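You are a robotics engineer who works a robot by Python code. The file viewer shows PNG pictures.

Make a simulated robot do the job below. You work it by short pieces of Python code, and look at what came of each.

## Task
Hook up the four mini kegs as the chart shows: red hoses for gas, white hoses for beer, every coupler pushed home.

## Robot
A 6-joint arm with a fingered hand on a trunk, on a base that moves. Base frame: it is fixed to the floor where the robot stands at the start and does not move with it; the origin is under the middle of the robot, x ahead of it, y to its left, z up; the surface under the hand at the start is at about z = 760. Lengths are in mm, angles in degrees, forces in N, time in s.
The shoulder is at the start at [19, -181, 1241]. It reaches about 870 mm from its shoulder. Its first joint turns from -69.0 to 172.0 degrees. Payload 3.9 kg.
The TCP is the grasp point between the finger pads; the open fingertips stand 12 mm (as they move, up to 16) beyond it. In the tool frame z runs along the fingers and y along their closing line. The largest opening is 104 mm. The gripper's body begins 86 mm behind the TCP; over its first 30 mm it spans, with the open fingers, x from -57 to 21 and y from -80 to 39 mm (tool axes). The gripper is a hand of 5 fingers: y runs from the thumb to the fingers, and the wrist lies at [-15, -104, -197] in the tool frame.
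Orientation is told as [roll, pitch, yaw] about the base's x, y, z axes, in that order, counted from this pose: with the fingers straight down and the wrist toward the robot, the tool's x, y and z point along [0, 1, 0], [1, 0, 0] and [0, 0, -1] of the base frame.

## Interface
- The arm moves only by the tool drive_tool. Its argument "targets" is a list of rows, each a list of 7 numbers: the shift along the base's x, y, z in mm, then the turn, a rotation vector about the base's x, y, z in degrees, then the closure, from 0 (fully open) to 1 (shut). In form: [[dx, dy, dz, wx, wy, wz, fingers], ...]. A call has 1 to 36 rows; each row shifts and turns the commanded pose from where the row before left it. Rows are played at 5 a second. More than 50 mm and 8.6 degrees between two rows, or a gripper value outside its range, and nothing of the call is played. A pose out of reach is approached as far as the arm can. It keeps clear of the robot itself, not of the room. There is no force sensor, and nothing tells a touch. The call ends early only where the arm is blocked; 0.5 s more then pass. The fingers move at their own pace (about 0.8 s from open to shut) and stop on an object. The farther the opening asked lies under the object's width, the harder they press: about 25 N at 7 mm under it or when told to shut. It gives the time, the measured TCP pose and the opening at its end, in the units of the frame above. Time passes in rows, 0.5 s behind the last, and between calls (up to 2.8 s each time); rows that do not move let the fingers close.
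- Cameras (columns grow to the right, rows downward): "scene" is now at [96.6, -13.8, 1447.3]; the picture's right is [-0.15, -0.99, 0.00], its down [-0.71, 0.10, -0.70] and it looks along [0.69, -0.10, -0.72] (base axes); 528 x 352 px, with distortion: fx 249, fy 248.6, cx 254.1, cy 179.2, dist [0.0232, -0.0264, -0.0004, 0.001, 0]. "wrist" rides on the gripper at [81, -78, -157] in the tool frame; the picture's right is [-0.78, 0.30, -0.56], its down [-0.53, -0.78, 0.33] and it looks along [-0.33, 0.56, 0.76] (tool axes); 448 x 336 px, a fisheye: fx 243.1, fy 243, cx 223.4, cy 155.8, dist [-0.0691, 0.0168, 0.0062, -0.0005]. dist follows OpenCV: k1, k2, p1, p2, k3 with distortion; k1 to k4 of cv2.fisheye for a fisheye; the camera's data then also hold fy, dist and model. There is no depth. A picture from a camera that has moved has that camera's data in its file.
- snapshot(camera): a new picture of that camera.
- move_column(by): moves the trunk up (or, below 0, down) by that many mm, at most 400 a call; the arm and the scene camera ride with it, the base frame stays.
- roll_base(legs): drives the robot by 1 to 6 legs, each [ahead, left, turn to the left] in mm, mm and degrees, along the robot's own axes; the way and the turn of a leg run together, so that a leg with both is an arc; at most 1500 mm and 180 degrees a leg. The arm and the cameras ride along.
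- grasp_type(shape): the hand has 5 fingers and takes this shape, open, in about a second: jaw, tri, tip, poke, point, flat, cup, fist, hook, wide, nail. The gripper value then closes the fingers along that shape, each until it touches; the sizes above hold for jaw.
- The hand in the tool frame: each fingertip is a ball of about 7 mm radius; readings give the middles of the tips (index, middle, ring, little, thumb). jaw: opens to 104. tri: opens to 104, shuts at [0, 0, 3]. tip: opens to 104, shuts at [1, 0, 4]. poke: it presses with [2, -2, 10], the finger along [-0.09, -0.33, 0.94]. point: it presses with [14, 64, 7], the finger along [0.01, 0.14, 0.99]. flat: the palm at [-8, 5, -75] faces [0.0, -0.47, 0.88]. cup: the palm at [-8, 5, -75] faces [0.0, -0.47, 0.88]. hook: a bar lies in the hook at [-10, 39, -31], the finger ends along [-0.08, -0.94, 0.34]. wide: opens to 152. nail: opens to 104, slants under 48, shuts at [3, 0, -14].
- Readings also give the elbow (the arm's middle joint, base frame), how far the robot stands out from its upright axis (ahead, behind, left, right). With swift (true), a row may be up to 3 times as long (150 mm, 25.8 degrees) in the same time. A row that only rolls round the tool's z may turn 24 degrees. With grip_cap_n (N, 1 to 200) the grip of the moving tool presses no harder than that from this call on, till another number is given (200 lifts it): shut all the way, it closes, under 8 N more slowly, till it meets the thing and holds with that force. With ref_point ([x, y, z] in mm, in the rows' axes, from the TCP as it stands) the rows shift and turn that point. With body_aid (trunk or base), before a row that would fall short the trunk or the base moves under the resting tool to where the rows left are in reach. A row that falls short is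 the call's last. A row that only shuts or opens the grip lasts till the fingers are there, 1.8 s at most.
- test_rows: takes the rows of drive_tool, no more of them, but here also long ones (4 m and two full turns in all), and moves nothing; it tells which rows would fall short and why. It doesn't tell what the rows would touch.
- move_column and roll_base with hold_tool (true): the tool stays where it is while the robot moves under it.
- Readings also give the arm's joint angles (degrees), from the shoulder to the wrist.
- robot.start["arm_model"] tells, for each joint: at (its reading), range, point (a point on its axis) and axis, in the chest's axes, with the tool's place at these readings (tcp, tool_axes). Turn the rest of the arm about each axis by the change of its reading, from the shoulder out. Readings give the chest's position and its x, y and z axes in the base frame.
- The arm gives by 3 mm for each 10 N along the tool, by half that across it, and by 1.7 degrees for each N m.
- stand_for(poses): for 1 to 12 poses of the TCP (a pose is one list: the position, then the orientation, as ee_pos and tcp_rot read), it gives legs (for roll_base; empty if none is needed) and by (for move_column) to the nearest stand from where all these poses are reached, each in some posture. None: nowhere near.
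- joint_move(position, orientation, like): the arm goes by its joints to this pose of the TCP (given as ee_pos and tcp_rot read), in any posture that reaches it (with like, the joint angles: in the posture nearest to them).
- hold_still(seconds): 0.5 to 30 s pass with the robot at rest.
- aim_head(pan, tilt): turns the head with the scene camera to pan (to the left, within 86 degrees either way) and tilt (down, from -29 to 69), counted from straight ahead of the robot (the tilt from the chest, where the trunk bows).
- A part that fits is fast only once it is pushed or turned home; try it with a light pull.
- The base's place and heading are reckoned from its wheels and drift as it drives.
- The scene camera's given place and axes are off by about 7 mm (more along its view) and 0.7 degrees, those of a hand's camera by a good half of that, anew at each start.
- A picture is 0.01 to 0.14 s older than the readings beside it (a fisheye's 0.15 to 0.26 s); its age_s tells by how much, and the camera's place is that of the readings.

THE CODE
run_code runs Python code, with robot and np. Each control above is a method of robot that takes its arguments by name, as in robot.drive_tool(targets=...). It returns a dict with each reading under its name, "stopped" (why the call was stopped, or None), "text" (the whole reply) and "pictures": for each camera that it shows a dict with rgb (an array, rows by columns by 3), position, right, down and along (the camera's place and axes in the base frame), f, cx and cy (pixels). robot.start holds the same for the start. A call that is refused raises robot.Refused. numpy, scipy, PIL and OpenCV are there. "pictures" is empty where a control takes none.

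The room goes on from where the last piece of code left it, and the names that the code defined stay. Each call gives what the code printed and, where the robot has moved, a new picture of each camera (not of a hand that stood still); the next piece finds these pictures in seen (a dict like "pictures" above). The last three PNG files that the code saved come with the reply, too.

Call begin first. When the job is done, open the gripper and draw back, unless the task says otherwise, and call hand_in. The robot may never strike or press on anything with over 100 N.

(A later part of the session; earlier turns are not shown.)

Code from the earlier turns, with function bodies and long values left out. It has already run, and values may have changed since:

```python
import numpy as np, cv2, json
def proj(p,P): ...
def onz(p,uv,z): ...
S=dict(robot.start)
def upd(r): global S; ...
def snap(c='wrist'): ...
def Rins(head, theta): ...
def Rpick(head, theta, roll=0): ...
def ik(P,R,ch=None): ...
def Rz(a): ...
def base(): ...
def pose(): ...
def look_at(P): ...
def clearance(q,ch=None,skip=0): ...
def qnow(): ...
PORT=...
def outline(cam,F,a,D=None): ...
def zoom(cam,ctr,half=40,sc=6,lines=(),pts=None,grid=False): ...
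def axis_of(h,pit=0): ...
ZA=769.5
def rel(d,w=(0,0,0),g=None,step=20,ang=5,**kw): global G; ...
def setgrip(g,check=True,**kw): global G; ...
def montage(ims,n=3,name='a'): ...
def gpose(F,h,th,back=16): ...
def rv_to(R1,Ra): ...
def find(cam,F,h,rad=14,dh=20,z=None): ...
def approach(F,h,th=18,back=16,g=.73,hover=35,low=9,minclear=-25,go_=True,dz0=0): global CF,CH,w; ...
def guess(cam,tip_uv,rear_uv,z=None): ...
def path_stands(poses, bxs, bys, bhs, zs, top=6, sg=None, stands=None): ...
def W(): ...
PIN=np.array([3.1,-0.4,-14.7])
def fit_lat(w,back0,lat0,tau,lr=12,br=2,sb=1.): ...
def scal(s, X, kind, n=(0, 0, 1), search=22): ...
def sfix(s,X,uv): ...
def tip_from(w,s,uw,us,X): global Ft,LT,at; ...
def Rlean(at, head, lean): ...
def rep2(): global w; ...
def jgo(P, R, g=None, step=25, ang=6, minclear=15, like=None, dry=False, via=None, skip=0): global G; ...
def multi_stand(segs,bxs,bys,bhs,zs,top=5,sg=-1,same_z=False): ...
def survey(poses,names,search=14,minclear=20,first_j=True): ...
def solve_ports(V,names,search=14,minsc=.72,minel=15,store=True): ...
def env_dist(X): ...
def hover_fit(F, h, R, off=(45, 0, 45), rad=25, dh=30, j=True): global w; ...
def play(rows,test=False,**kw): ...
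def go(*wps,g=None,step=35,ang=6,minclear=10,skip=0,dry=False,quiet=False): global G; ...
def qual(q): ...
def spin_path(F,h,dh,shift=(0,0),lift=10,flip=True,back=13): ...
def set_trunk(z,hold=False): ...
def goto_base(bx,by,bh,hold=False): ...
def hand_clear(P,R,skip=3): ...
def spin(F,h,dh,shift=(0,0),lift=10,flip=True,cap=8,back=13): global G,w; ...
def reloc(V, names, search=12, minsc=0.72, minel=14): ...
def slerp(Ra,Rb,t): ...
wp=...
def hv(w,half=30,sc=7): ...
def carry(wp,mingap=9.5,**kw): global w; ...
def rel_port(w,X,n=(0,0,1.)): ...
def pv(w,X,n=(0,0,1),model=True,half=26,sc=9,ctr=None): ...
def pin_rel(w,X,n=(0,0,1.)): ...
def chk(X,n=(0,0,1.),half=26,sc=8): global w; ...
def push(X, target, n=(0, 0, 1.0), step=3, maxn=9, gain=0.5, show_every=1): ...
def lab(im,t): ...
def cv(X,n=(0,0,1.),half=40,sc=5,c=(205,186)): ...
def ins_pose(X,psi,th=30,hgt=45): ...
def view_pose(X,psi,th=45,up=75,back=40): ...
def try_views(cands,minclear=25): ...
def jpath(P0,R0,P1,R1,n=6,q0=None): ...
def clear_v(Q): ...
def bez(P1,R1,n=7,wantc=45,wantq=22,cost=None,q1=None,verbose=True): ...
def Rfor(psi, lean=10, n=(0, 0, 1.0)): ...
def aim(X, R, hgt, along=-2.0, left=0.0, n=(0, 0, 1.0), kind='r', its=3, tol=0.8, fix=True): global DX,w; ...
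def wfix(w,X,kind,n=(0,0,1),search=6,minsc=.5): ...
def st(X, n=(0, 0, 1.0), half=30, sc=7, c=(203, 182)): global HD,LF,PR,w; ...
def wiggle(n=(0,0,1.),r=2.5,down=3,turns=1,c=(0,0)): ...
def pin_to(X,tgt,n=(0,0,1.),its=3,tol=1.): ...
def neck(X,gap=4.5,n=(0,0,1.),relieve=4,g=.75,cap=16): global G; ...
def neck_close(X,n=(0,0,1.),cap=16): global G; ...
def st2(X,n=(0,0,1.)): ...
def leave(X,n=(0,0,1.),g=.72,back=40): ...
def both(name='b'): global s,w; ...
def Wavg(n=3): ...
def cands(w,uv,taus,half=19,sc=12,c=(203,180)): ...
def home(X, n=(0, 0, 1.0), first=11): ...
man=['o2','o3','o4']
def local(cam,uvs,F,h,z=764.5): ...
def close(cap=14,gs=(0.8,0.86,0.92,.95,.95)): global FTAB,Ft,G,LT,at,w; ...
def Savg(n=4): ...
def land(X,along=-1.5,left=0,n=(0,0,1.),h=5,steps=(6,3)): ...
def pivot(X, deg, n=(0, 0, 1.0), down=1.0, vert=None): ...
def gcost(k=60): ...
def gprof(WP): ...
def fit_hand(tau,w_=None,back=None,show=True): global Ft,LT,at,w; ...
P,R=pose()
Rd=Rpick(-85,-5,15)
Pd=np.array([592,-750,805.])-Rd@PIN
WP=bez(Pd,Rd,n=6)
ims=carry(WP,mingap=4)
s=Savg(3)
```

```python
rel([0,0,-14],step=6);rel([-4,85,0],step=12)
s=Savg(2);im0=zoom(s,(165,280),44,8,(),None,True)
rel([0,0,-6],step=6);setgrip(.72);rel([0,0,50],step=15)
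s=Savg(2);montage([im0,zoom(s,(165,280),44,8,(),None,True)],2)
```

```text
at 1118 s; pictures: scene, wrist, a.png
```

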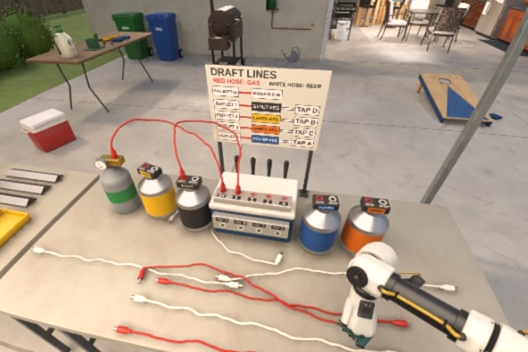

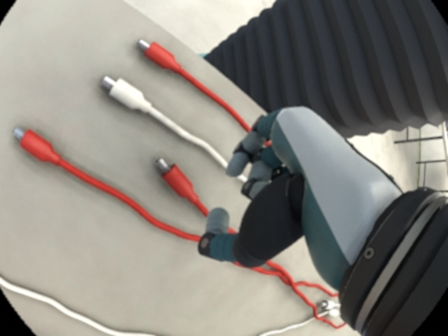

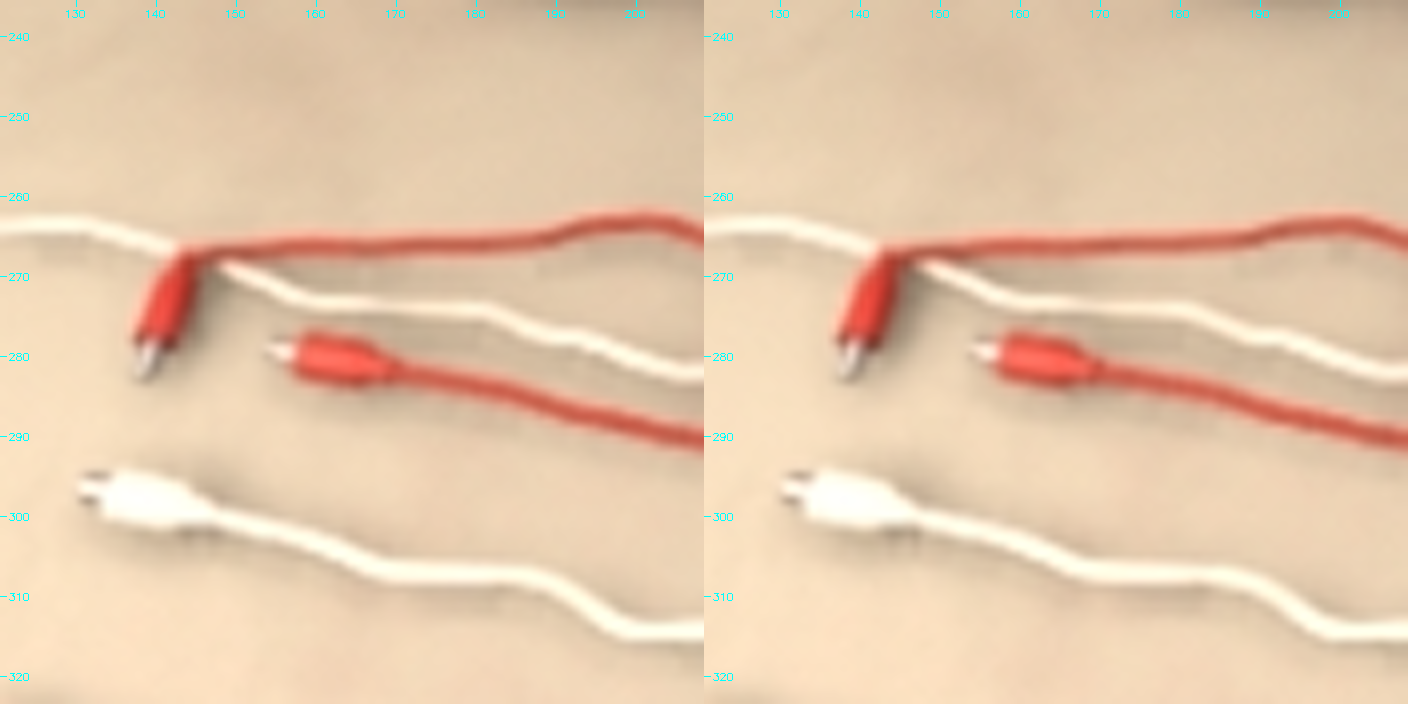

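```python
F,h=guess(s,(138.6,282.8),(143,269));print(F,h)
Pg,Rg=gpose(F,h,18)
segs=[[(Pg+[0,0,50],Rg),(Pg,Rg)],[ins_pose(PORT['o2'],22,36,70),ins_pose(PORT['o2'],22,18,50),ins_pose(PORT['o2'],22,18,15)]]
r=multi_stand(segs,[60,110,160,200],[-700,-600,-500,-400,-300],[40,50,60,70,80,90],[1160,1220,1280,1340],top=8)
```

```text
[543.65038513   0.87095127 769.5       ] -160.11333174222128
22 (110, -400, 50) [(22, 1160, [54, -3, 0, 60, 39, -98, -43]), (23, 1340, [14, 48, 0, 83, 74, -42, -97])]
21 (110, -300, 40) [(21, 1220, [44, -6, 0, 61, 36, -99, -53]), (32, 1280, [21, 51, 0, 85, 82, -53, -101])]
18 (160, -300, 40) [(18, 1280, [36, -10, 0, 60, 32, -92, -56]), (25, 1340, [8, 51, 0, 93, 81, -43, -100])]
16 (60, -300, 50) [(23, 1220, [44, 9, 0, 60, 48, -97, -51]), (16, 1280, [12, 68, 0, 75, 105, -43, -112])]
16 (60, -300, 40) [(16, 1160, [54, -3, 0, 60, 40, -104, -50]), (33, 1280, [37, 45, 0, 66, 80, -61, -113])]
15 (160, -400, 50) [(21, 1220, [45, -7, 0, 58, 34, -91, -46]), (15, 1340, [2, 52, 0, 97, 67, -36, -83])]
14 (200, -300, 40) [(14, 1280, [30, -14, 0, 69, 28, -94, -54]), (17, 1340, [-3, 56, 0, 103, 78, -35, -91])]
13 (200, -500, 60) [(22, 1160, [53, -6, 0, 61, 33, -91, -34]), (13, 1280, [-9, 65, 0, 110, 39, -29, -39])]
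at 1118 s; pictures: none, as the robot has not moved
```

```python
WP=bez(np.array([640,-420,1000.]),Rins(15,45),n=4,wantc=80,verbose=False);go(*WP,step=35,ang=7)
goto_base(120,-420,55);set_trunk(1220);look_at([650,-200,800])
R=Rpick(175,15)
WP=bez(F-R@np.array([45,0,50.]),R,n=5,wantc=80,verbose=False);go(*WP,step=35,ang=7)
w=W();F,h,rms,wm=find(w,F,h,25,35);print(F,h,rms,wm)
montage([zoom(w,proj(w,F)[0],44,6,outline(w,F,axis_of(h)),None,True)],1)
```

```text
bez clear 80.0 qual 12.0
go 15 {'ok': True, 'margin': 7, 'clear': (74, 'table', 3), 'dq': 6, 'q': [-14, 22, 0, 137, 27, -64, -61]}
base [123.9, -416.0, 55.5] None []
trunk 1219.1 None []
bez clear 51.0 qual 9.0
go 13 {'ok': True, 'margin': 11, 'clear': (51, 'table', 2), 'dq': 7, 'q': [41, 4, 0, 66, 33, -78, -25]}
[549.0590242   -7.81547284 769.5       ] -162.61151308432042 0.3009552812909602 1.0
at 1133 s; pictures: scene, wrist, a.png
```

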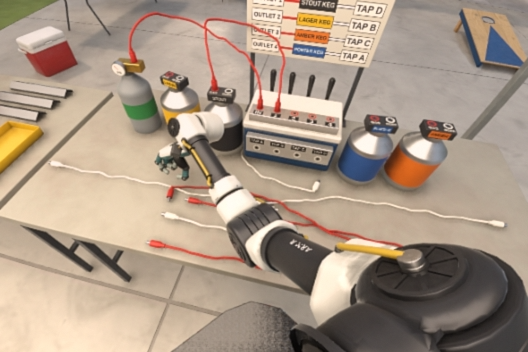

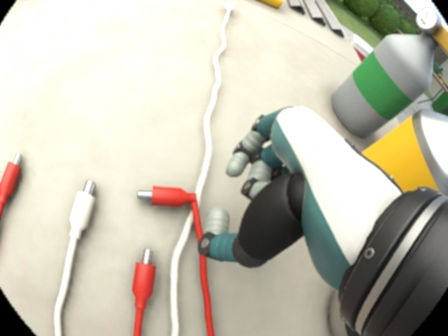

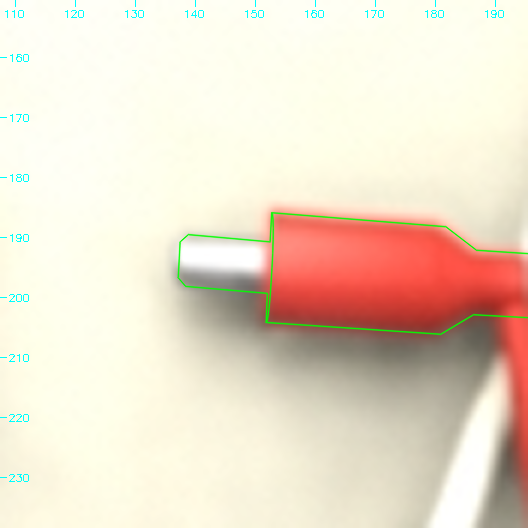

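```python
Pg,Rg=gpose(F,h,18,17);print([(q.round().astype(int).tolist(),qual(q).round(),clearance(q,skip=6)) for q in ik(Pg,Rg) if q[5]<0])
ims,ok=approach(F,h,th=18,back=17,g=.74,hover=28,dz0=-.5)
print(ok)
if ok:
    ims.append(close(15));rel([0,0,50],step=10);w=W();print(S['finger_gap'])
montage(ims,4)
```

```text
[([51, 2, 0, 39, 41, -79, -53], array([19.]), (20, 'table', 7))]
go 4 {'ok': True, 'margin': 25, 'clear': (27, 'table', 2), 'dq': 6, 'q': [49, 2, 0, 49, 41, -84, -48]}
  fit [548.6  -8.2 769.5] -161.5 0.17 0.73 [561.3  -2.8 782.4]
  fit [549.8  -8.3 769.5] -160.9 0.3 0.73 [564.2  -2.6 762.5]
  down [548.   -6.5 769.5] -164.6 0.37 rest [-1.   0.4 -3.1] [-0.   0.4 -3.6]
False
at 1139 s; pictures: scene, wrist, a.png
```

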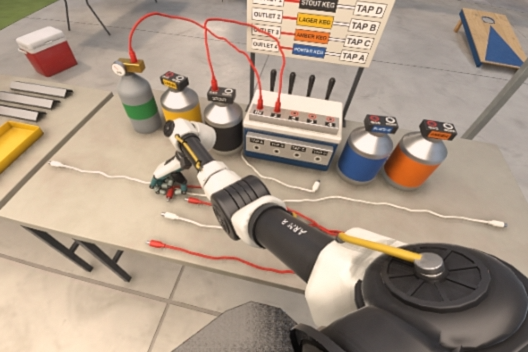

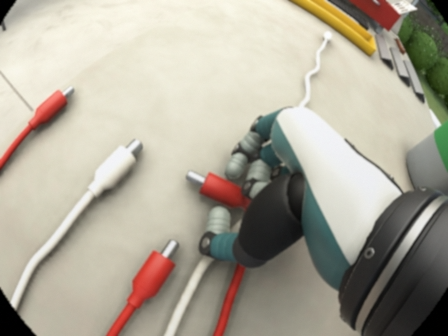

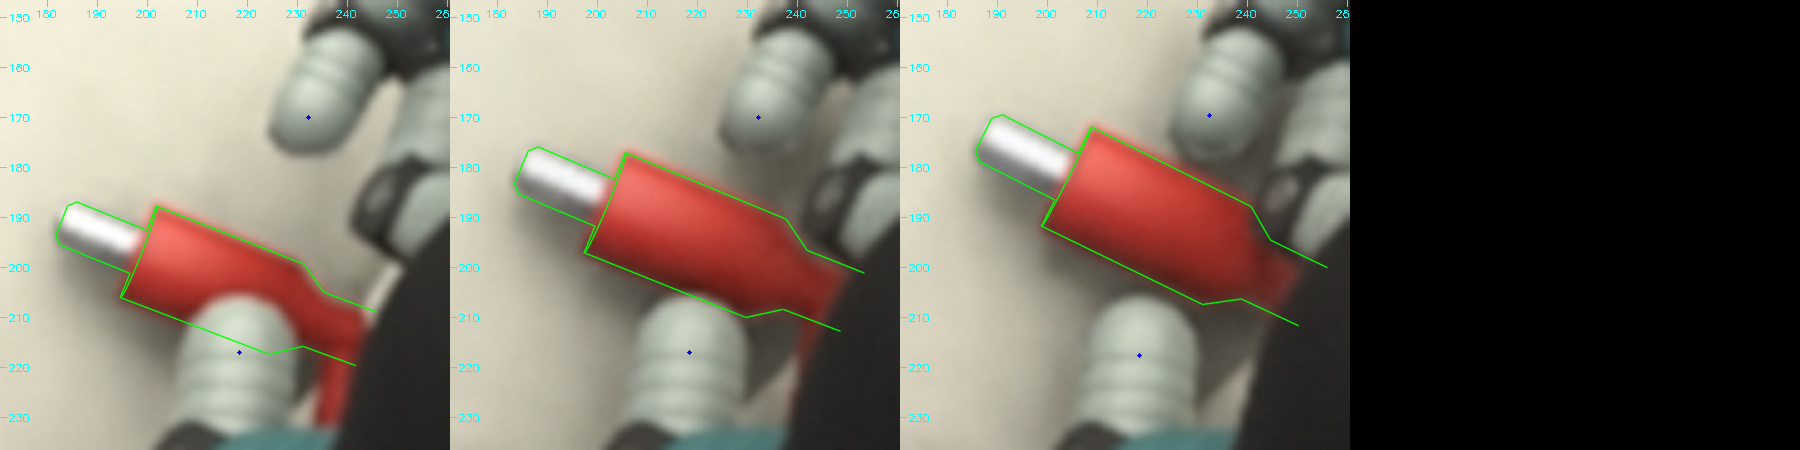

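```python
setgrip(.82,check=False,grip_cap_n=6);w=W();Pg,Rg=gpose(CF,CH,18,17);print(Pg-w['P'],S['finger_gap'])
rel([0,0,-1]);w=W();print(Pg-w['P'])
ims=[close(15)]
if S['finger_gap']>10:
    rel([0,0,45],step=10);w=W();print(S['finger_gap']);ims.append(cv2.resize(hv(w),(450,450)))
montage(ims,2)
```

```text
[-0.75130204 -0.10534805 -2.94223419] 17.8
[-1.06423205 -0.18257025 -2.45709687]
  closed [18.5 -1.2 -9.4] [0.952 0.03  0.303] 0.5 L 30.8 [[3.5, 12.6, -13.3], [2.5, -13.8, -14.9]] 11.6
11.5
at 1146 s; pictures: scene, wrist, a.png
```

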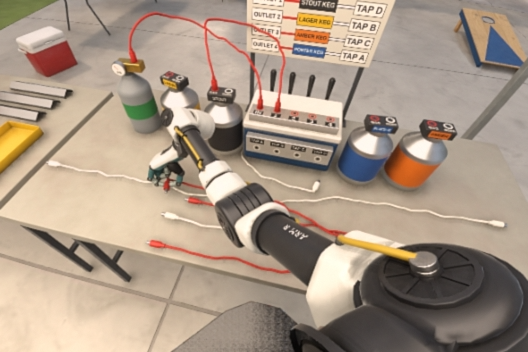

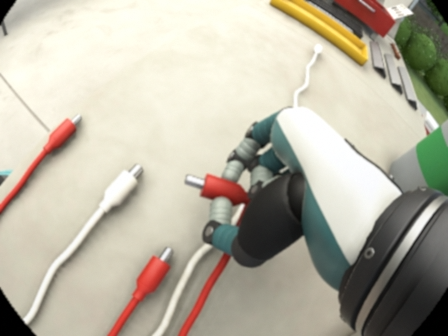

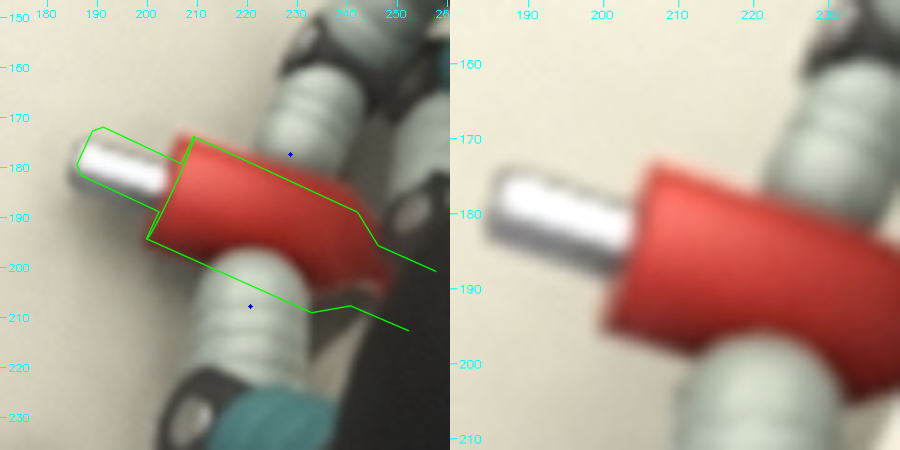

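```python
Xp=PORT['o2']
WP=bez(*ins_pose(Xp+[-70,-10,0],20,24,80),n=6,cost=gcost(20))
ims=carry(WP);montage(ims,3)
```

```text
Traceback (most recent call last):
  File "code216", line 2, in <module>
    WP=bez(*ins_pose(Xp+[-70,-10,0],20,24,80),n=6,cost=gcost(20))
  File "code141", line 13, in bez
    qs=[q for q in ik(P1,R1) if np.sign(q[5])==np.sign(q0[5])];assert qs,'no ik'
                                                                      ^^
AssertionError: no ik
at 1146 s; pictures: none, as the robot has not moved
```

```python
mid=ins_pose(np.array([690,-210,940]),0,26,40)
print([(q.round().astype(int).tolist(),qual(q).round()) for q in ik(*mid) if q[5]<0])
path_stands([mid,ins_pose(Xp,22,30,70),ins_pose(Xp,22,18,15)],0,0,0,0,sg=-1,top=4,stands=[(124,-416,42,1220),(140,-480,42,1220),(124,-470,40,1190),(124,-416,38,1190)])
WP=bez(*mid,n=5,cost=gcost(20))
ims=carry(WP);montage(ims,5)
```

```text
[([6, 12, 0, 125, -11, -62, -52], array([24.])), ([-51, 130, 0, 124, -15, -68, 76], array([-38.]))]
(0, (124, -416, 38, 1190), [22, -20, 0, 117, -12, -65, -85], [27, 32, 0, 95, 60, -46, -103])
(0, (124, -416, 42, 1220), [16, -13, 0, 117, -10, -60, -78], [20, 38, 0, 94, 64, -38, -103])
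bez clear 44.0 qual 24.0
   [621. -25. 800.] x [-0.96 -0.27 -0.09] z [ 0.08  0.04 -1.  ] [37, 4, 0, 74, 29, -79, -52] 44.0 [32.]
   [658. -68. 802.] x [-0.88 -0.24 -0.4 ] z [ 0.4   0.07 -0.91] [26, 4, 0, 88, 18, -72, -57] 44.0 [32.]
   [ 684. -119.  820.] x [-0.75 -0.22 -0.63] z [ 0.64  0.04 -0.77] [17, 5, 0, 99, 7, -65, -61] 59.0 [33.]
   [ 702. -168.  873.] x [-0.59 -0.17 -0.79] z [ 0.8   0.01 -0.6 ] [10, 8, 0, 110, -3, -62, -60] 81.0 [36.]
   [ 705. -210.  976.] x [-0.44  0.   -0.9 ] z [ 0.9   0.   -0.44] [6, 12, 0, 125, -11, -62, -52] 83.0 [24.]
[621. -23. 800.] 11.5 [[3.5, 12.6, -13.3], [2.5, -13.8, -14.9]]
[658. -69. 803.] 11.5 [[3.5, 12.6, -13.3], [2.5, -13.8, -14.9]]
[ 682. -118.  822.] 11.5 [[3.5, 12.6, -13.3], [2.5, -13.8, -14.9]]
[ 701. -168.  872.] 11.5 [[3.5, 12.6, -13.3], [2.5, -13.8, -14.9]]
[ 703. -209.  975.] 11.6 [[3.5, 12.6, -13.3], [2.5, -13.8, -14.9]]
at 1157 s; pictures: scene, wrist
```

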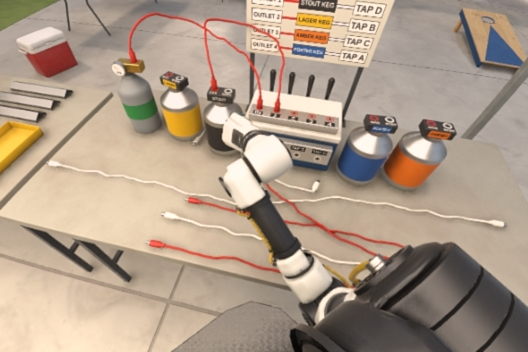

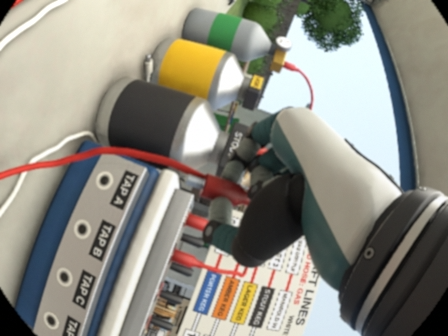

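```python
ims=[zoom(w,(215,185),45,5,(),None,True)]
c=pose()[0]+pose()[1]@PIN
for psi in (-20,-40):
    R=Rins(psi,26);pc=go((c-R@PIN,R),dry=True)
    if not pc['ok']: break
    go((c-R@PIN,R),step=12,ang=4,quiet=True);w=W();ims.append(zoom(w,(190,185),75,3))
montage(ims,3)
```

```text
go 4 {'ok': True, 'margin': 20, 'clear': (87, 'table', 19), 'dq': 7, 'q': [13, -3, 0, 114, -39, -64, -43]}
    every row is in reach
go 4 {'ok': True, 'margin': 16, 'clear': (86, 'box', 3), 'dq': 6, 'q': [20, -7, 0, 101, -61, -71, -25]}
    every row is in reach
at 1161 s; pictures: scene, wrist, a.png
```

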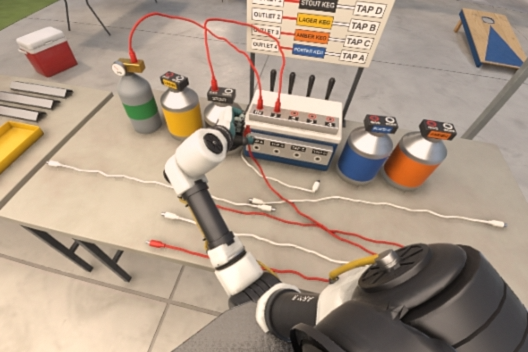

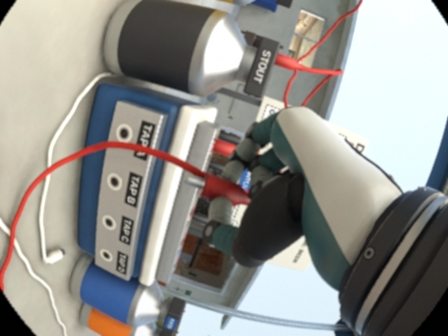

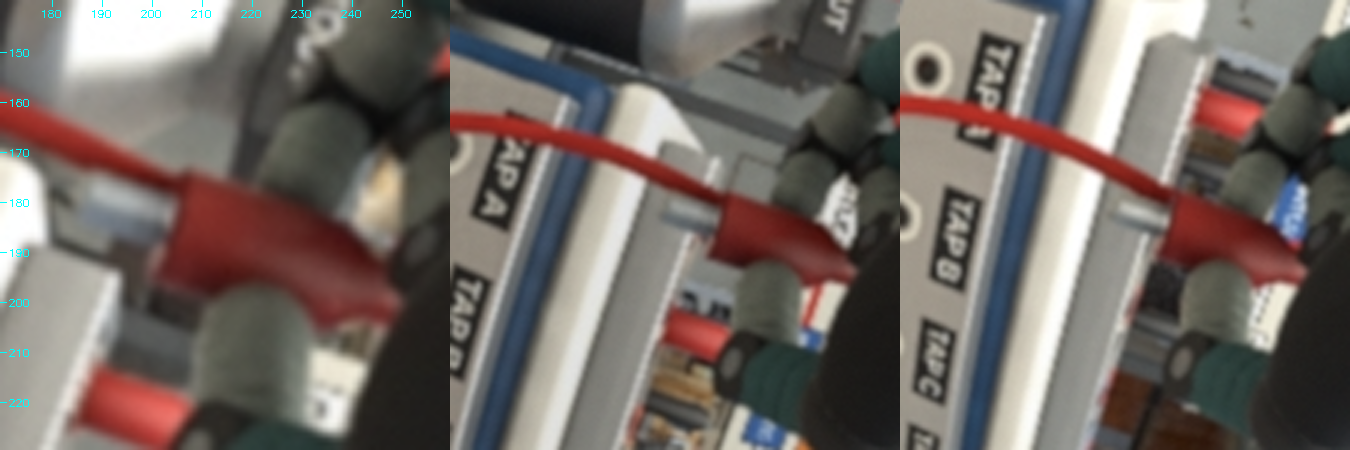

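```python
mid=ins_pose(np.array([750,-300,985]),-5,26,50)
for stn in [(124,-416,55.5,1220),(160,-500,55.5,1220),(160,-500,42,1220),(160,-500,42,1190)]:
    path_stands([mid,mid],0,0,0,0,sg=-1,top=1,stands=[stn])
go(mid,step=16,ang=4,skip=3)
```

```text
start unreachable
(23, (160, -500, 55.5, 1220), [14, 15, 0, 126, -11, -72, -50], [14, 15, 0, 126, -11, -72, -50])
(17, (160, -500, 42, 1220), [25, -11, 0, 116, -15, -68, -74], [25, -11, 0, 116, -15, -68, -74])
(16, (160, -500, 42, 1190), [30, -12, 0, 118, -16, -73, -75], [30, -12, 0, 118, -16, -73, -75])
go 9 {'ok': False, 'at': array([ 765., -301., 1031.]), 'q': array([-13.,  65.,   0., 129.,  -3., -56.,  -1.]), 'e': np.float64(21.27327628452698)}
Traceback (most recent call last):
  File "code219", line 4, in <module>
    go(mid,step=16,ang=4,skip=3)
    ~~^^^^^^^^^^^^^^^^^^^^^^^^^^
  File "code103", line 20, in go
    assert pc['ok'] and pc['clear'][0]>=minclear,pc
           ^^^^^^^^^^^^^^^^^^^^^^^^^^^^^^^^^^^^^
AssertionError: {'ok': False, 'at': array([ 765., -301., 1031.]), 'q': array([-13.,  65.,   0., 129.,  -3., -56.,  -1.]), 'e': np.float64(21.27327628452698)}
at 1161 s; pictures: none, as the robot has not moved
```

```python
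R=Rins(-12,26);go((c+[0,0,35]-R@PIN,R),step=14,ang=4,quiet=True)
goto_base(160,-500,55.5)
go(mid,step=16,ang=4,skip=3)
R=Rins(10,30);go((np.array([770,-320,1035])-R@PIN,R),step=16,ang=4,skip=3)
goto_base(base()[0],base()[1],43,hold=True);set_trunk(1195,hold=True);look_at(Xp+[-100,0,-60])
V=[]
for cc,psi,th in (([790,-320,1030],0,36),([800,-335,1030],25,36)):
    R=Rins(psi,th);go((np.array(cc)-R@PIN,R),step=14,ang=4,skip=3);V.append(W())
x=reloc(V,man,minel=12);Xp=PORT['o2']
solve_ports(V,man,store=False);print(S['finger_gap'])
```

```text
base [159.8, -505.4, 55.4] None []
go 3 {'ok': True, 'margin': 19, 'clear': (81, 'table', 19), 'dq': 5, 'q': [15, 15, 0, 125, -11, -73, -51]}
go 4 {'ok': True, 'margin': 16, 'clear': (100, 'box', 5), 'dq': 11, 'q': [1, 52, 0, 128, 18, -56, -30]}
base [158.8, -502.1, 43.0] None []
trunk 1195.8 None []
go 3 {'ok': True, 'margin': 24, 'clear': (84, 'box', 3), 'dq': 3, 'q': [33, 8, 0, 115, 7, -82, -63]}
go 7 {'ok': True, 'margin': 27, 'clear': (81, 'box', 5), 'dq': 6, 'q': [29, 34, 0, 114, 50, -73, -71]}
reloc [-0.87 -0.56  0.87 -0.5 ] n 6 rms 0.27 ['o2', 'o3', 'o4']
o2 [ 860.1 -302.1  947.8] moved [-0.5 -0.5  0.4] n 2 rms 0.16
o3 [ 865.3 -355.5  948. ] moved [-0.2 -0.2  0.1] n 2 rms 0.22
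o4 [ 870.5 -408.8  948.2] moved [-0.3  0.2  0.2] n 2 rms 0.3
11.6
at 1179 s; pictures: scene, wrist
```

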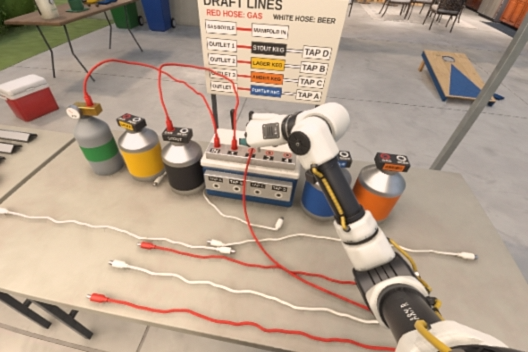

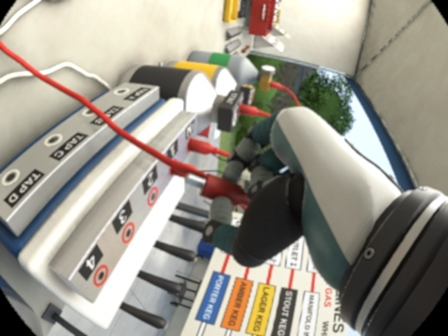

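```python
R=Rins(10,30);go((np.array([740,-320,1080])-R@PIN,R),step=16,ang=4,skip=3)
set_trunk(1345,hold=True)
for cc in ([670,20,1560],[660,-150,1400],[640,-300,1300],[630,-500,1100]):
  o=[]
  for psi in (-10,15,40,65,90):
    for th in (-10,10,30):
        R=Rins(psi,th);qs=[q for q in ik(np.array(cc)-R@PIN,R) if q[5]<0]
        if qs: q=max(qs,key=lambda q:qual(q)[0]);o.append((round(qual(q)[0]),psi,th,q.round().astype(int).tolist()))
  print(cc,sorted(o,reverse=True)[:4])
```

```text
go 5 {'ok': True, 'margin': 16, 'clear': (94, 'box', 5), 'dq': 8, 'q': [33, 8, 0, 128, 13, -89, -70]}
trunk 1346.5 None []
[670, 20, 1560] [(20, 65, -10, [89, -8, 0, 50, 64, -60, -132]), (10, 40, 10, [94, -18, 0, 49, 18, -62, -94]), (7, 40, -10, [81, -21, 0, 64, 19, -50, -110])]
[660, -150, 1400] [(37, 90, -10, [59, 15, 0, 82, 106, -83, -136]), (36, 65, -10, [47, 8, 0, 107, 72, -68, -118]), (34, 65, 10, [57, 6, 0, 103, 64, -86, -101]), (24, 90, 10, [67, 12, 0, 78, 93, -96, -119])]
[640, -300, 1300] [(37, 90, 10, [39, 41, 0, 105, 121, -83, -122]), (30, 90, -10, [31, 44, 0, 102, 136, -72, -147]), (27, 65, 30, [39, 37, 0, 122, 89, -86, -82]), (22, 65, -10, [15, 54, 0, 127, 116, -34, -134])]
[630, -500, 1100] [(26, -10, -10, [-35, 24, 0, 123, -94, -31, 17]), (19, 15, -10, [-49, 67, 0, 119, -102, -46, 57]), (10, -10, 10, [-30, 3, 0, 139, -32, -32, -52]), (-1, 90, 30, [-14, 89, 0, 103, 155, -71, -167])]
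at 1183 s; pictures: scene, wrist
```

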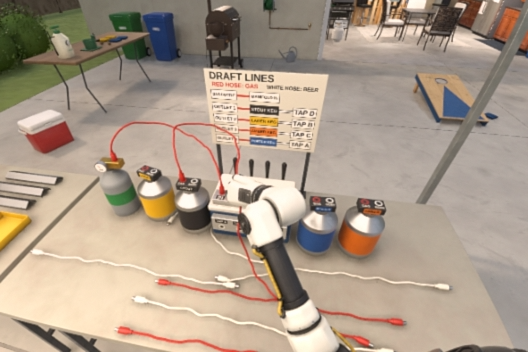

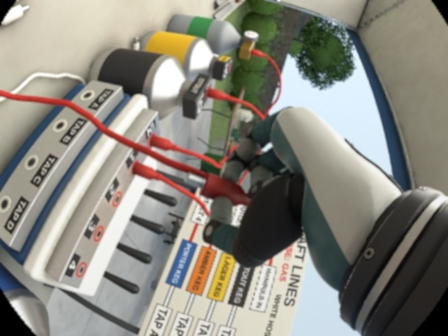

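```python
def cpose(cc,psi,th):
    R=Rins(psi,th);return np.array(cc,float)-R@PIN,R
look_at([650,-100,1050])
go(cpose([690,-250,1220],35,20),cpose([660,-150,1400],60,0),step=20,ang=4,skip=3)
print(S['finger_gap']);s=snap('scene');im0=s['rgb']
go(cpose([665,10,1535],66,-10),step=16,ang=3,skip=3)
upd(robot.hold_still(seconds=2));print(S['finger_gap'],qnow().round())
s=snap('scene');montage([im0,s['rgb']],2)
```

```text
go 20 {'ok': True, 'margin': 20, 'clear': (168, 'box', 5), 'dq': 3, 'q': [51, 4, 0, 109, 59, -77, -106]}
11.6
go 14 {'ok': True, 'margin': 15, 'clear': (318, 'porter', 19), 'dq': 6, 'q': [82, -8, 0, 60, 63, -62, -130]}
11.6 [  82.   -8.    0.   61.   62.  -63. -129.]
at 1196 s; pictures: scene, wrist, a.png
```

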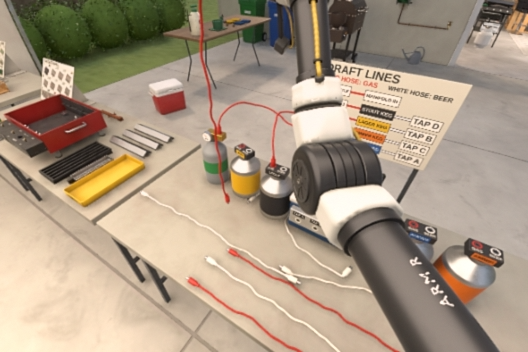

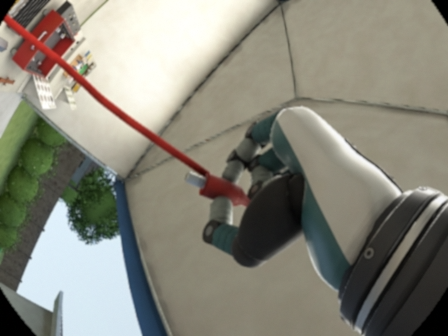

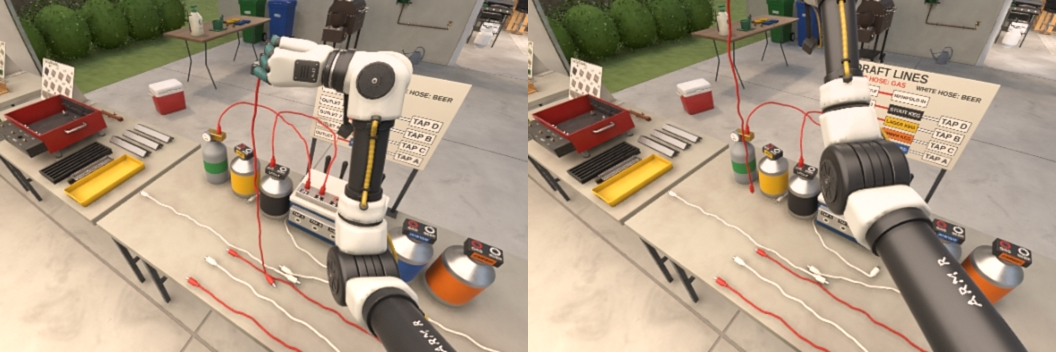

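```python
upd(robot.hold_still(seconds=8))
cs=[([665,-20,1480],64,-4),([660,-160,1385],62,12),([650,-350,1270],62,35),([635,-510,1120],66,55),([620,-630,970],78,70),([605,-700,830],90,78)]
for cc,psi,th in cs:
    print(cc,[(q.round().astype(int).tolist(),qual(q).round()[0]) for q in ik(*cpose(cc,psi,th)) if q[5]<0])
go(*[cpose(*x) for x in cs],dry=True,skip=3)
```

```text
[665, -20, 1480] [([72, -7, 0, 76, 56, -69, -120], np.float64(21.0))]
[660, -160, 1385] [([54, 6, 0, 107, 61, -88, -97], np.float64(32.0))]
[650, -350, 1270] [([30, 56, 0, 125, 100, -73, -83], np.float64(24.0))]
[635, -510, 1120] []
[620, -630, 970] []
[605, -700, 830] [([-17, 54, 0, 88, 86, -95, -146], np.float64(25.0))]
go 32 {'ok': False, 'at': array([ 646., -430., 1176.]), 'q': array([  -4.,  104.,    0.,  121.,  147.,  -42., -121.]), 'e': np.float64(9.07916315306862)}
    would fall short: row 18, 19, 20, 21, 22, 23, 24, 25, 26, 27, 28, 30 (row 18: the arm can't take that pose from this posture; short by 14.0 mm and 1.0 degrees; another posture of the arm reaches the l
at 1209 s; pictures: scene, wrist
```

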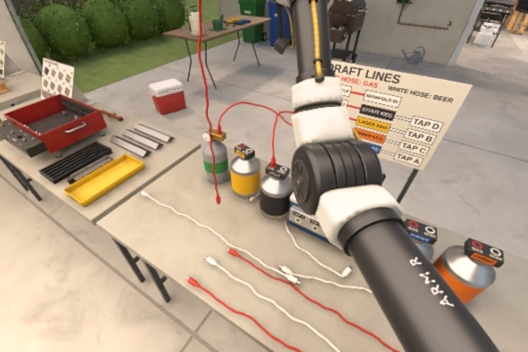

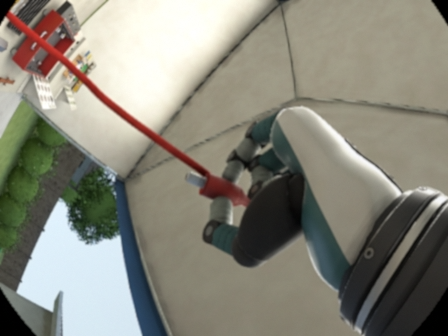

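```python
go(*[cpose(*x) for x in [([665,-20,1480],64,-4),([665,-160,1385],60,12),([680,-320,1275],50,30)]],step=18,ang=4,skip=3)
s=snap('scene');im0=s['rgb']
tg=np.array([[680,-320,1275],[680,-450,1130],[660,-570,1000],[630,-660,900],[605,-700,830.]])
def follow(tg,k=.002):
    d=np.r_[0,np.cumsum(np.linalg.norm(np.diff(tg,axis=0),axis=1))];D=np.c_[[np.interp(np.linspace(0,d[-1],60),d,tg[:,i]) for i in range(3)]].T
    return lambda p,r:k*(np.min(((p[:,None]-D[None])**2).sum(2),1)).sum()
WP=bez(*cpose([605,-700,830],90,80),n=7,cost=follow(tg))
go(*WP,dry=True,skip=3)
```

```text
go 26 {'ok': True, 'margin': 15, 'clear': (268, 'porter', 19), 'dq': 4, 'q': [31, 43, 0, 127, 77, -76, -75]}
bez clear 60.0 qual 21.0
   [ 682. -367. 1218.] x [-0.26 -0.64 -0.73] z [ 0.52  0.54 -0.66] [28, 51, 0, 127, 86, -86, -79] 293.0 [22.]
   [ 681. -427. 1151.] x [-0.22 -0.82 -0.53] z [ 0.45  0.4  -0.8 ] [21, 58, 0, 125, 91, -92, -86] 227.0 [24.]
   [ 675. -490. 1079.] x [-0.19 -0.92 -0.33] z [ 0.35  0.26 -0.9 ] [11, 62, 0, 120, 93, -96, -94] 168.0 [23.]
   [ 663. -553. 1009.] x [-0.14 -0.97 -0.18] z [ 0.23  0.15 -0.96] [1, 64, 0, 115, 94, -98, -104] 140.0 [21.]
   [ 646. -614.  941.] x [-0.09 -0.99 -0.1 ] z [ 0.13  0.09 -0.99] [-8, 63, 0, 107, 92, -98, -116] 135.0 [22.]
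   [ 626. -666.  877.] x [-0.04 -0.99 -0.1 ] z [ 0.05  0.09 -0.99] [-14, 60, 0, 99, 89, -98, -129] 114.0 [22.]
   [ 605. -694.  816.] x [-0.   -0.98 -0.17] z [-0.    0.17 -0.98] [-16, 53, 0, 89, 84, -97, -143] 60.0 [23.]
go 21 {'ok': True, 'margin': 17, 'clear': (66, 'table', 3), 'dq': 5, 'q': [-16, 53, 0, 89, 84, -97, -143]}
    every row is in reach
at 1221 s; pictures: scene, wrist
```

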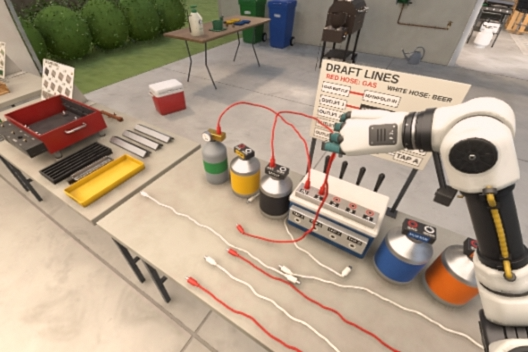

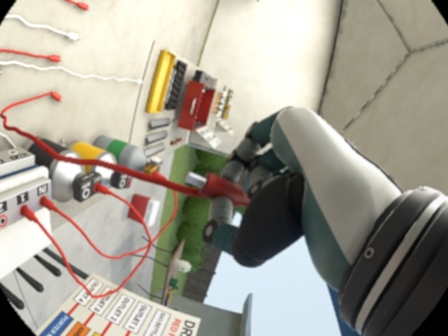

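```python
go(*WP,step=20,ang=4,skip=3)
look_at([650,-300,770])
rel([0,0,-38],step=10);w=W();print((w['P']+w['R']@PIN).round())
montage([zoom(w,(200,190),90,3)],1)
```

```text
go 34 {'ok': True, 'margin': 17, 'clear': (66, 'table', 3), 'dq': 4, 'q': [-16, 53, 0, 89, 84, -97, -143]}
[ 605. -698.  791.]
at 1232 s; pictures: scene, wrist, a.png
```

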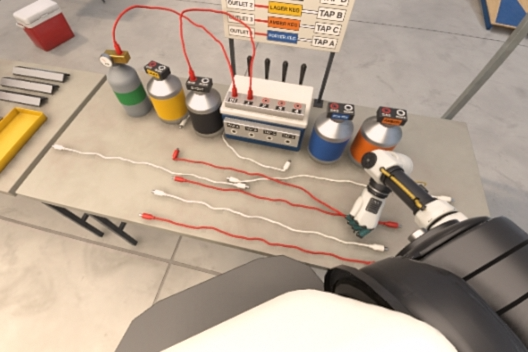

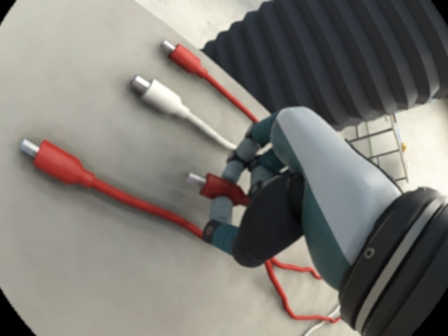

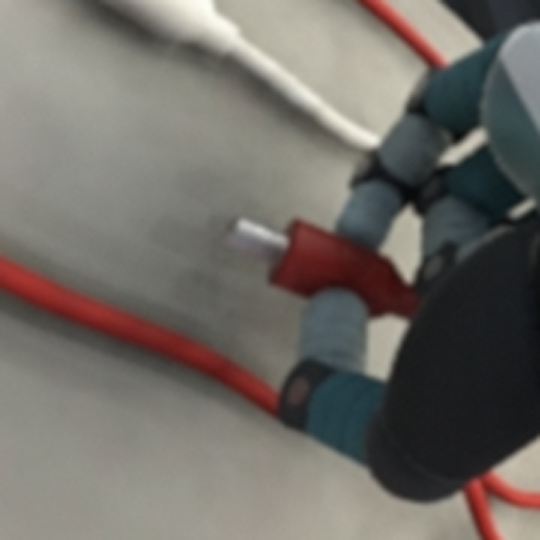

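```python
rel([0,0,-16],step=6);setgrip(.72);rel([0,0,60],step=15)
s=Savg(3);montage([zoom(s,(195,162),36,12,(),None,True)],1)
```

```text
at 1236 s; pictures: scene, wrist, a.png
```

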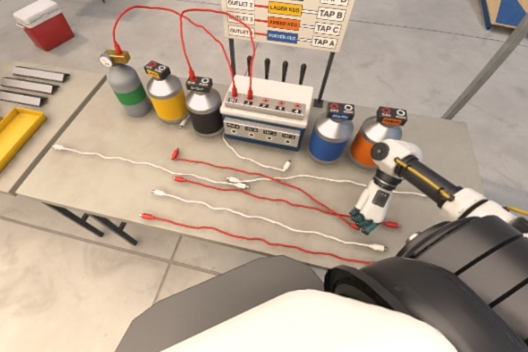

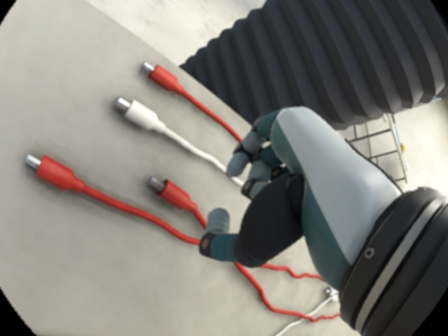

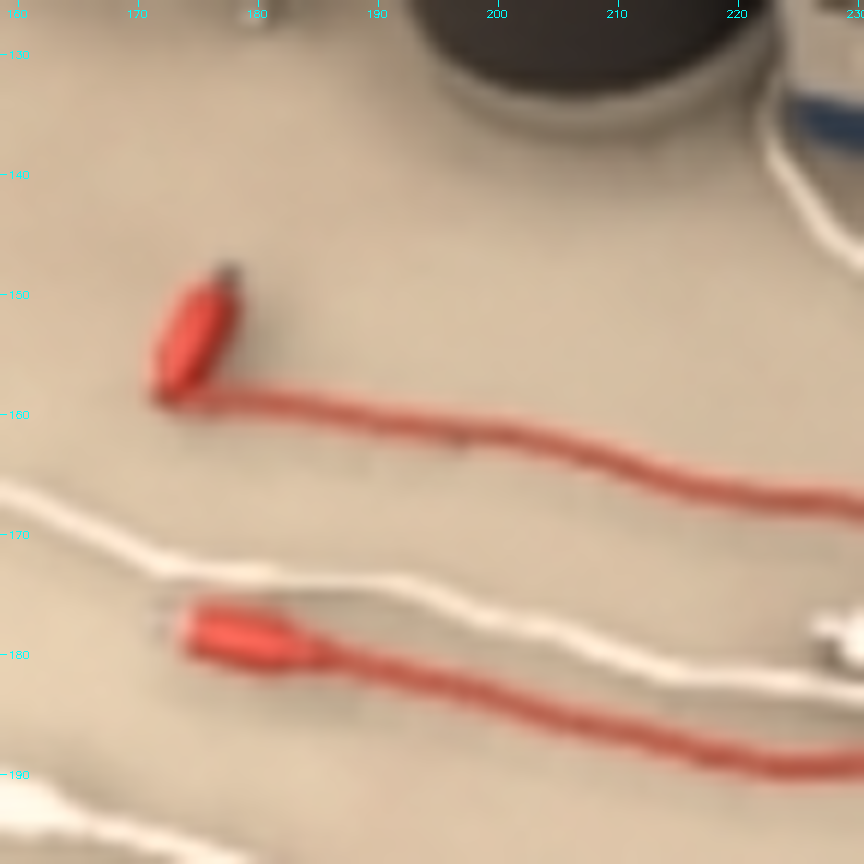

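```python
F,h=guess(s,(177.7,147.8),(173,157.5));print(F,h)
J=F-axis_of(h)*42;F2=J+axis_of(95)*42
segs=[[(gpose(F,h,15)[0]+[0,0,50],Rpick(h,15)),gpose(F,h,15),gpose(J+axis_of(50)*42,50,15),gpose(F2,95,15)],[ins_pose(PORT['lagerG'],30,32,70),ins_pose(PORT['lagerG'],30,18,50),ins_pose(PORT['lagerG'],30,18,15)]]
r=multi_stand(segs,[20,80,130,160],[-400,-300,-200,-100,0],[15,30,45,60,75],[1160,1220,1280,1340],top=8,same_z=True)
```

```text
[673.48461367  -1.91326752 769.5       ] 7.579359722977568
27 (80, 0, 45, 1340) [(27, 1340, [15, 6, 0, 66, -31, -93, 132]), (31, 1340, [35, 39, 0, 67, 77, -58, -118])]
21 (20, 0, 45, 1280) [(23, 1280, [23, 12, 0, 66, -28, -97, 126]), (21, 1280, [59, 37, 0, 43, 73, -66, -128])]
20 (80, -100, 60, 1340) [(20, 1340, [15, 12, 0, 64, -23, -100, 142]), (28, 1340, [23, 51, 0, 74, 79, -44, -105])]
17 (80, 0, 45, 1280) [(17, 1280, [14, 8, 0, 80, -31, -103, 126]), (40, 1280, [37, 42, 0, 75, 75, -61, -108])]
16 (130, -100, 60, 1340) [(16, 1340, [10, 7, 0, 73, -27, -104, 143]), (20, 1340, [10, 54, 0, 90, 72, -37, -89])]
16 (20, -100, 60, 1280) [(16, 1280, [22, 18, 0, 65, -19, -104, 136]), (33, 1280, [44, 50, 0, 55, 78, -56, -115])]
16 (80, -100, 45, 1280) [(16, 1280, [27, -2, 0, 62, -39, -100, 131]), (45, 1280, [49, 27, 0, 65, 60, -62, -110])]
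15 (20, -100, 45, 1220) [(16, 1220, [37, 3, 0, 60, -36, -104, 125]), (15, 1220, [73, 27, 0, 35, 59, -65, -123])]
at 1236 s; pictures: none, as the robot has not moved
```

```python
WP=bez(np.array([660,-420,1020.]),Rins(15,40),n=4,wantc=80,verbose=False);go(*WP,step=35,ang=7)
goto_base(85,-40,47);look_at([700,0,800])
V=try_views([view_pose(PORT['lagerG'],-15,35,75,70),view_pose(PORT['lagerG'],10,35,75,70),view_pose(PORT['lagerG'],32,32,80,70)])
ks=['lagerG','lagerB','stoutB']
x=reloc(V,ks,search=18);solve_ports(V,ks,store=False)
F=F+np.r_[x[:2],0]
R=Rpick(h,15)
WP=bez(F-R@np.array([45,0,50.]),R,n=6,wantc=70,verbose=False);go(*WP,step=35,ang=7)
w=W();F,h,rms,wm=find(w,F,h,25,35);print(F,h,rms,wm)
montage([zoom(w,proj(w,F)[0],44,6,outline(w,F,axis_of(h)),None,True)],1)
```

```text
bez clear 85.0 qual 14.0
go 16 {'ok': True, 'margin': 9, 'clear': (75, 'table', 0), 'dq': 7, 'q': [-16, 27, 0, 135, 24, -55, -59]}
base [88.4, -50.7, 47.5] None []
reloc [-2.29 -8.34 -0.09  0.05] n 6 rms 0.17 ['lagerB', 'lagerG']
lagerG [854.9 109.4 986.9] moved [-0.  0.  0.] n 3 rms 0.18
lagerB [847.9  68.  987.1] moved [ 0.  0. -0.] n 3 rms 0.18
stoutB seen 0
bez clear 51.0 qual 22.0
go 34 {'ok': True, 'margin': 18, 'clear': (51, 'table', 2), 'dq': 9, 'q': [10, 1, 0, 72, -36, -97, 135]}
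[675.97720023 -22.20294688 769.5       ] 5.76705224726101 0.2688724244212335 1.0
at 1262 s; pictures: scene, wrist, a.png
```

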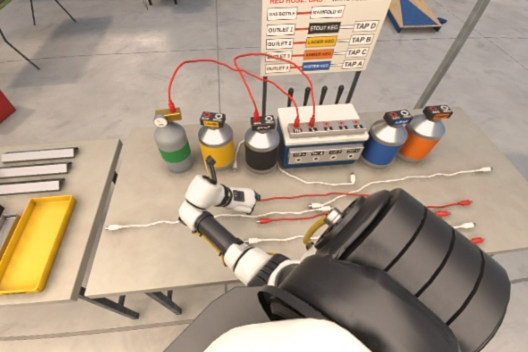

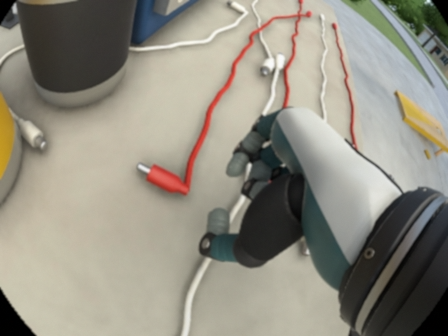

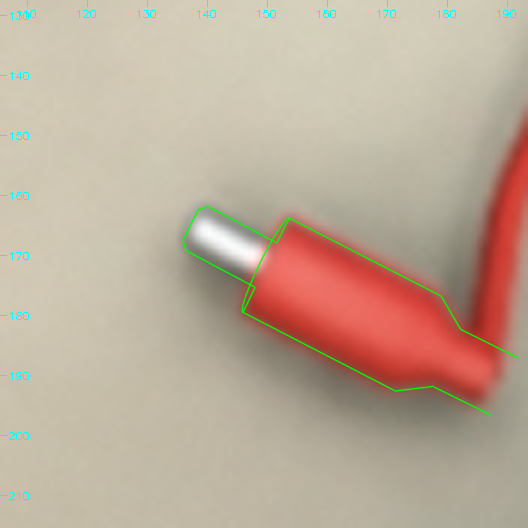

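```python
ims,ok=approach(F,h,th=16,back=16,g=.74,hover=28,dz0=-.5)
print(ok);assert ok
ims=[close(14)]
J=CF-axis_of(CH)*38;P,R=pose()
wp=[(J+Rz(a)@(P-J)+[0,0,8],Rz(a)@R) for a in np.linspace(0,92,5)]
go(*wp,step=12,ang=5,minclear=-8)
P,R=pose();go((P+[0,-10,110],R),step=14,quiet=True,skip=3)
w=W();s=snap('scene');print(S['finger_gap'])
ims+=[cv2.resize(hv(w),(450,450)),zoom(s,proj(s,pose()[0])[0],45,5)]
montage(ims,3)
```

```text
go 3 {'ok': True, 'margin': 20, 'clear': (27, 'table', 2), 'dq': 6, 'q': [18, 5, 0, 56, -32, -89, 139]}
  fit [675.3 -22.8 769.5] 5.2 0.13 0.77 [660.8 -25.6 780.7]
  fit [675.4 -22.7 769.5] 6.5 0.18 0.81 [660.9 -23.4 763.6]
  down [680.8 -24.6 769.5] -0.9 0.44 rest [ 4.3 -0.5 -0.4] [ 0.1  0.  -7.4]
False
Traceback (most recent call last):
  File "code229", line 2, in <module>
    print(ok);assert ok
                     ^^
AssertionError
at 1268 s; pictures: scene, wrist
```

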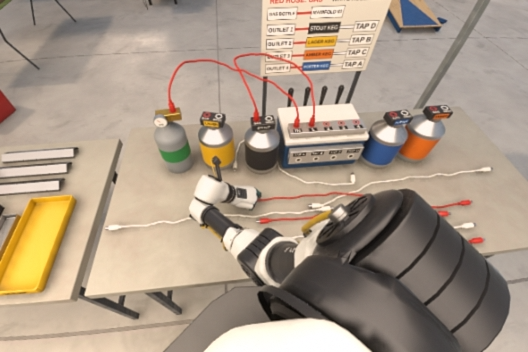

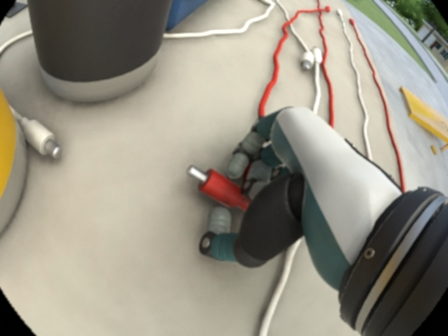

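```python
Pg,Rg=gpose(CF,CH,16,17);rel(Pg-w['P'],rv_to(Rg,w['R'])*.6,step=3)
w=W();CF,CH,rms,wm=find(w,CF,CH,5,6);print(CF,CH,rms,(gpose(CF,CH,16,17)[0]-w['P']).round(1))
ims=[close(14)]
J=CF-axis_of(CH)*38;P,R=pose()
wp=[(J+Rz(a)@(P-J)+[0,0,8],Rz(a)@R) for a in np.linspace(0,95,5)]
go(*wp,step=12,ang=5,minclear=-8)
P,R=pose();go((P+[0,-10,110],R),step=14,quiet=True,skip=3)
w=W();s=snap('scene');print(S['finger_gap'])
ims+=[cv2.resize(hv(w),(450,450)),zoom(s,proj(s,pose()[0])[0],45,5)]
montage(ims,3)
```

```text
[682.60219147 -18.75778264 769.5       ] 8.101200235407202 0.15649795207039 [2.9 3.5 1. ]
  closed [ 21.8  -1.2 -10.7] [0.961 0.003 0.275] 0.16 L 33.6 [[4.0, 12.4, -14.3], [3.1, -13.4, -16.4]] 11.1
go 21 {'ok': True, 'margin': 27, 'clear': (6, 'table', 2), 'dq': 7, 'q': [-7, 17, 0, 82, 0, -39, 53]}
10.6
at 1279 s; pictures: scene, wrist, a.png
```

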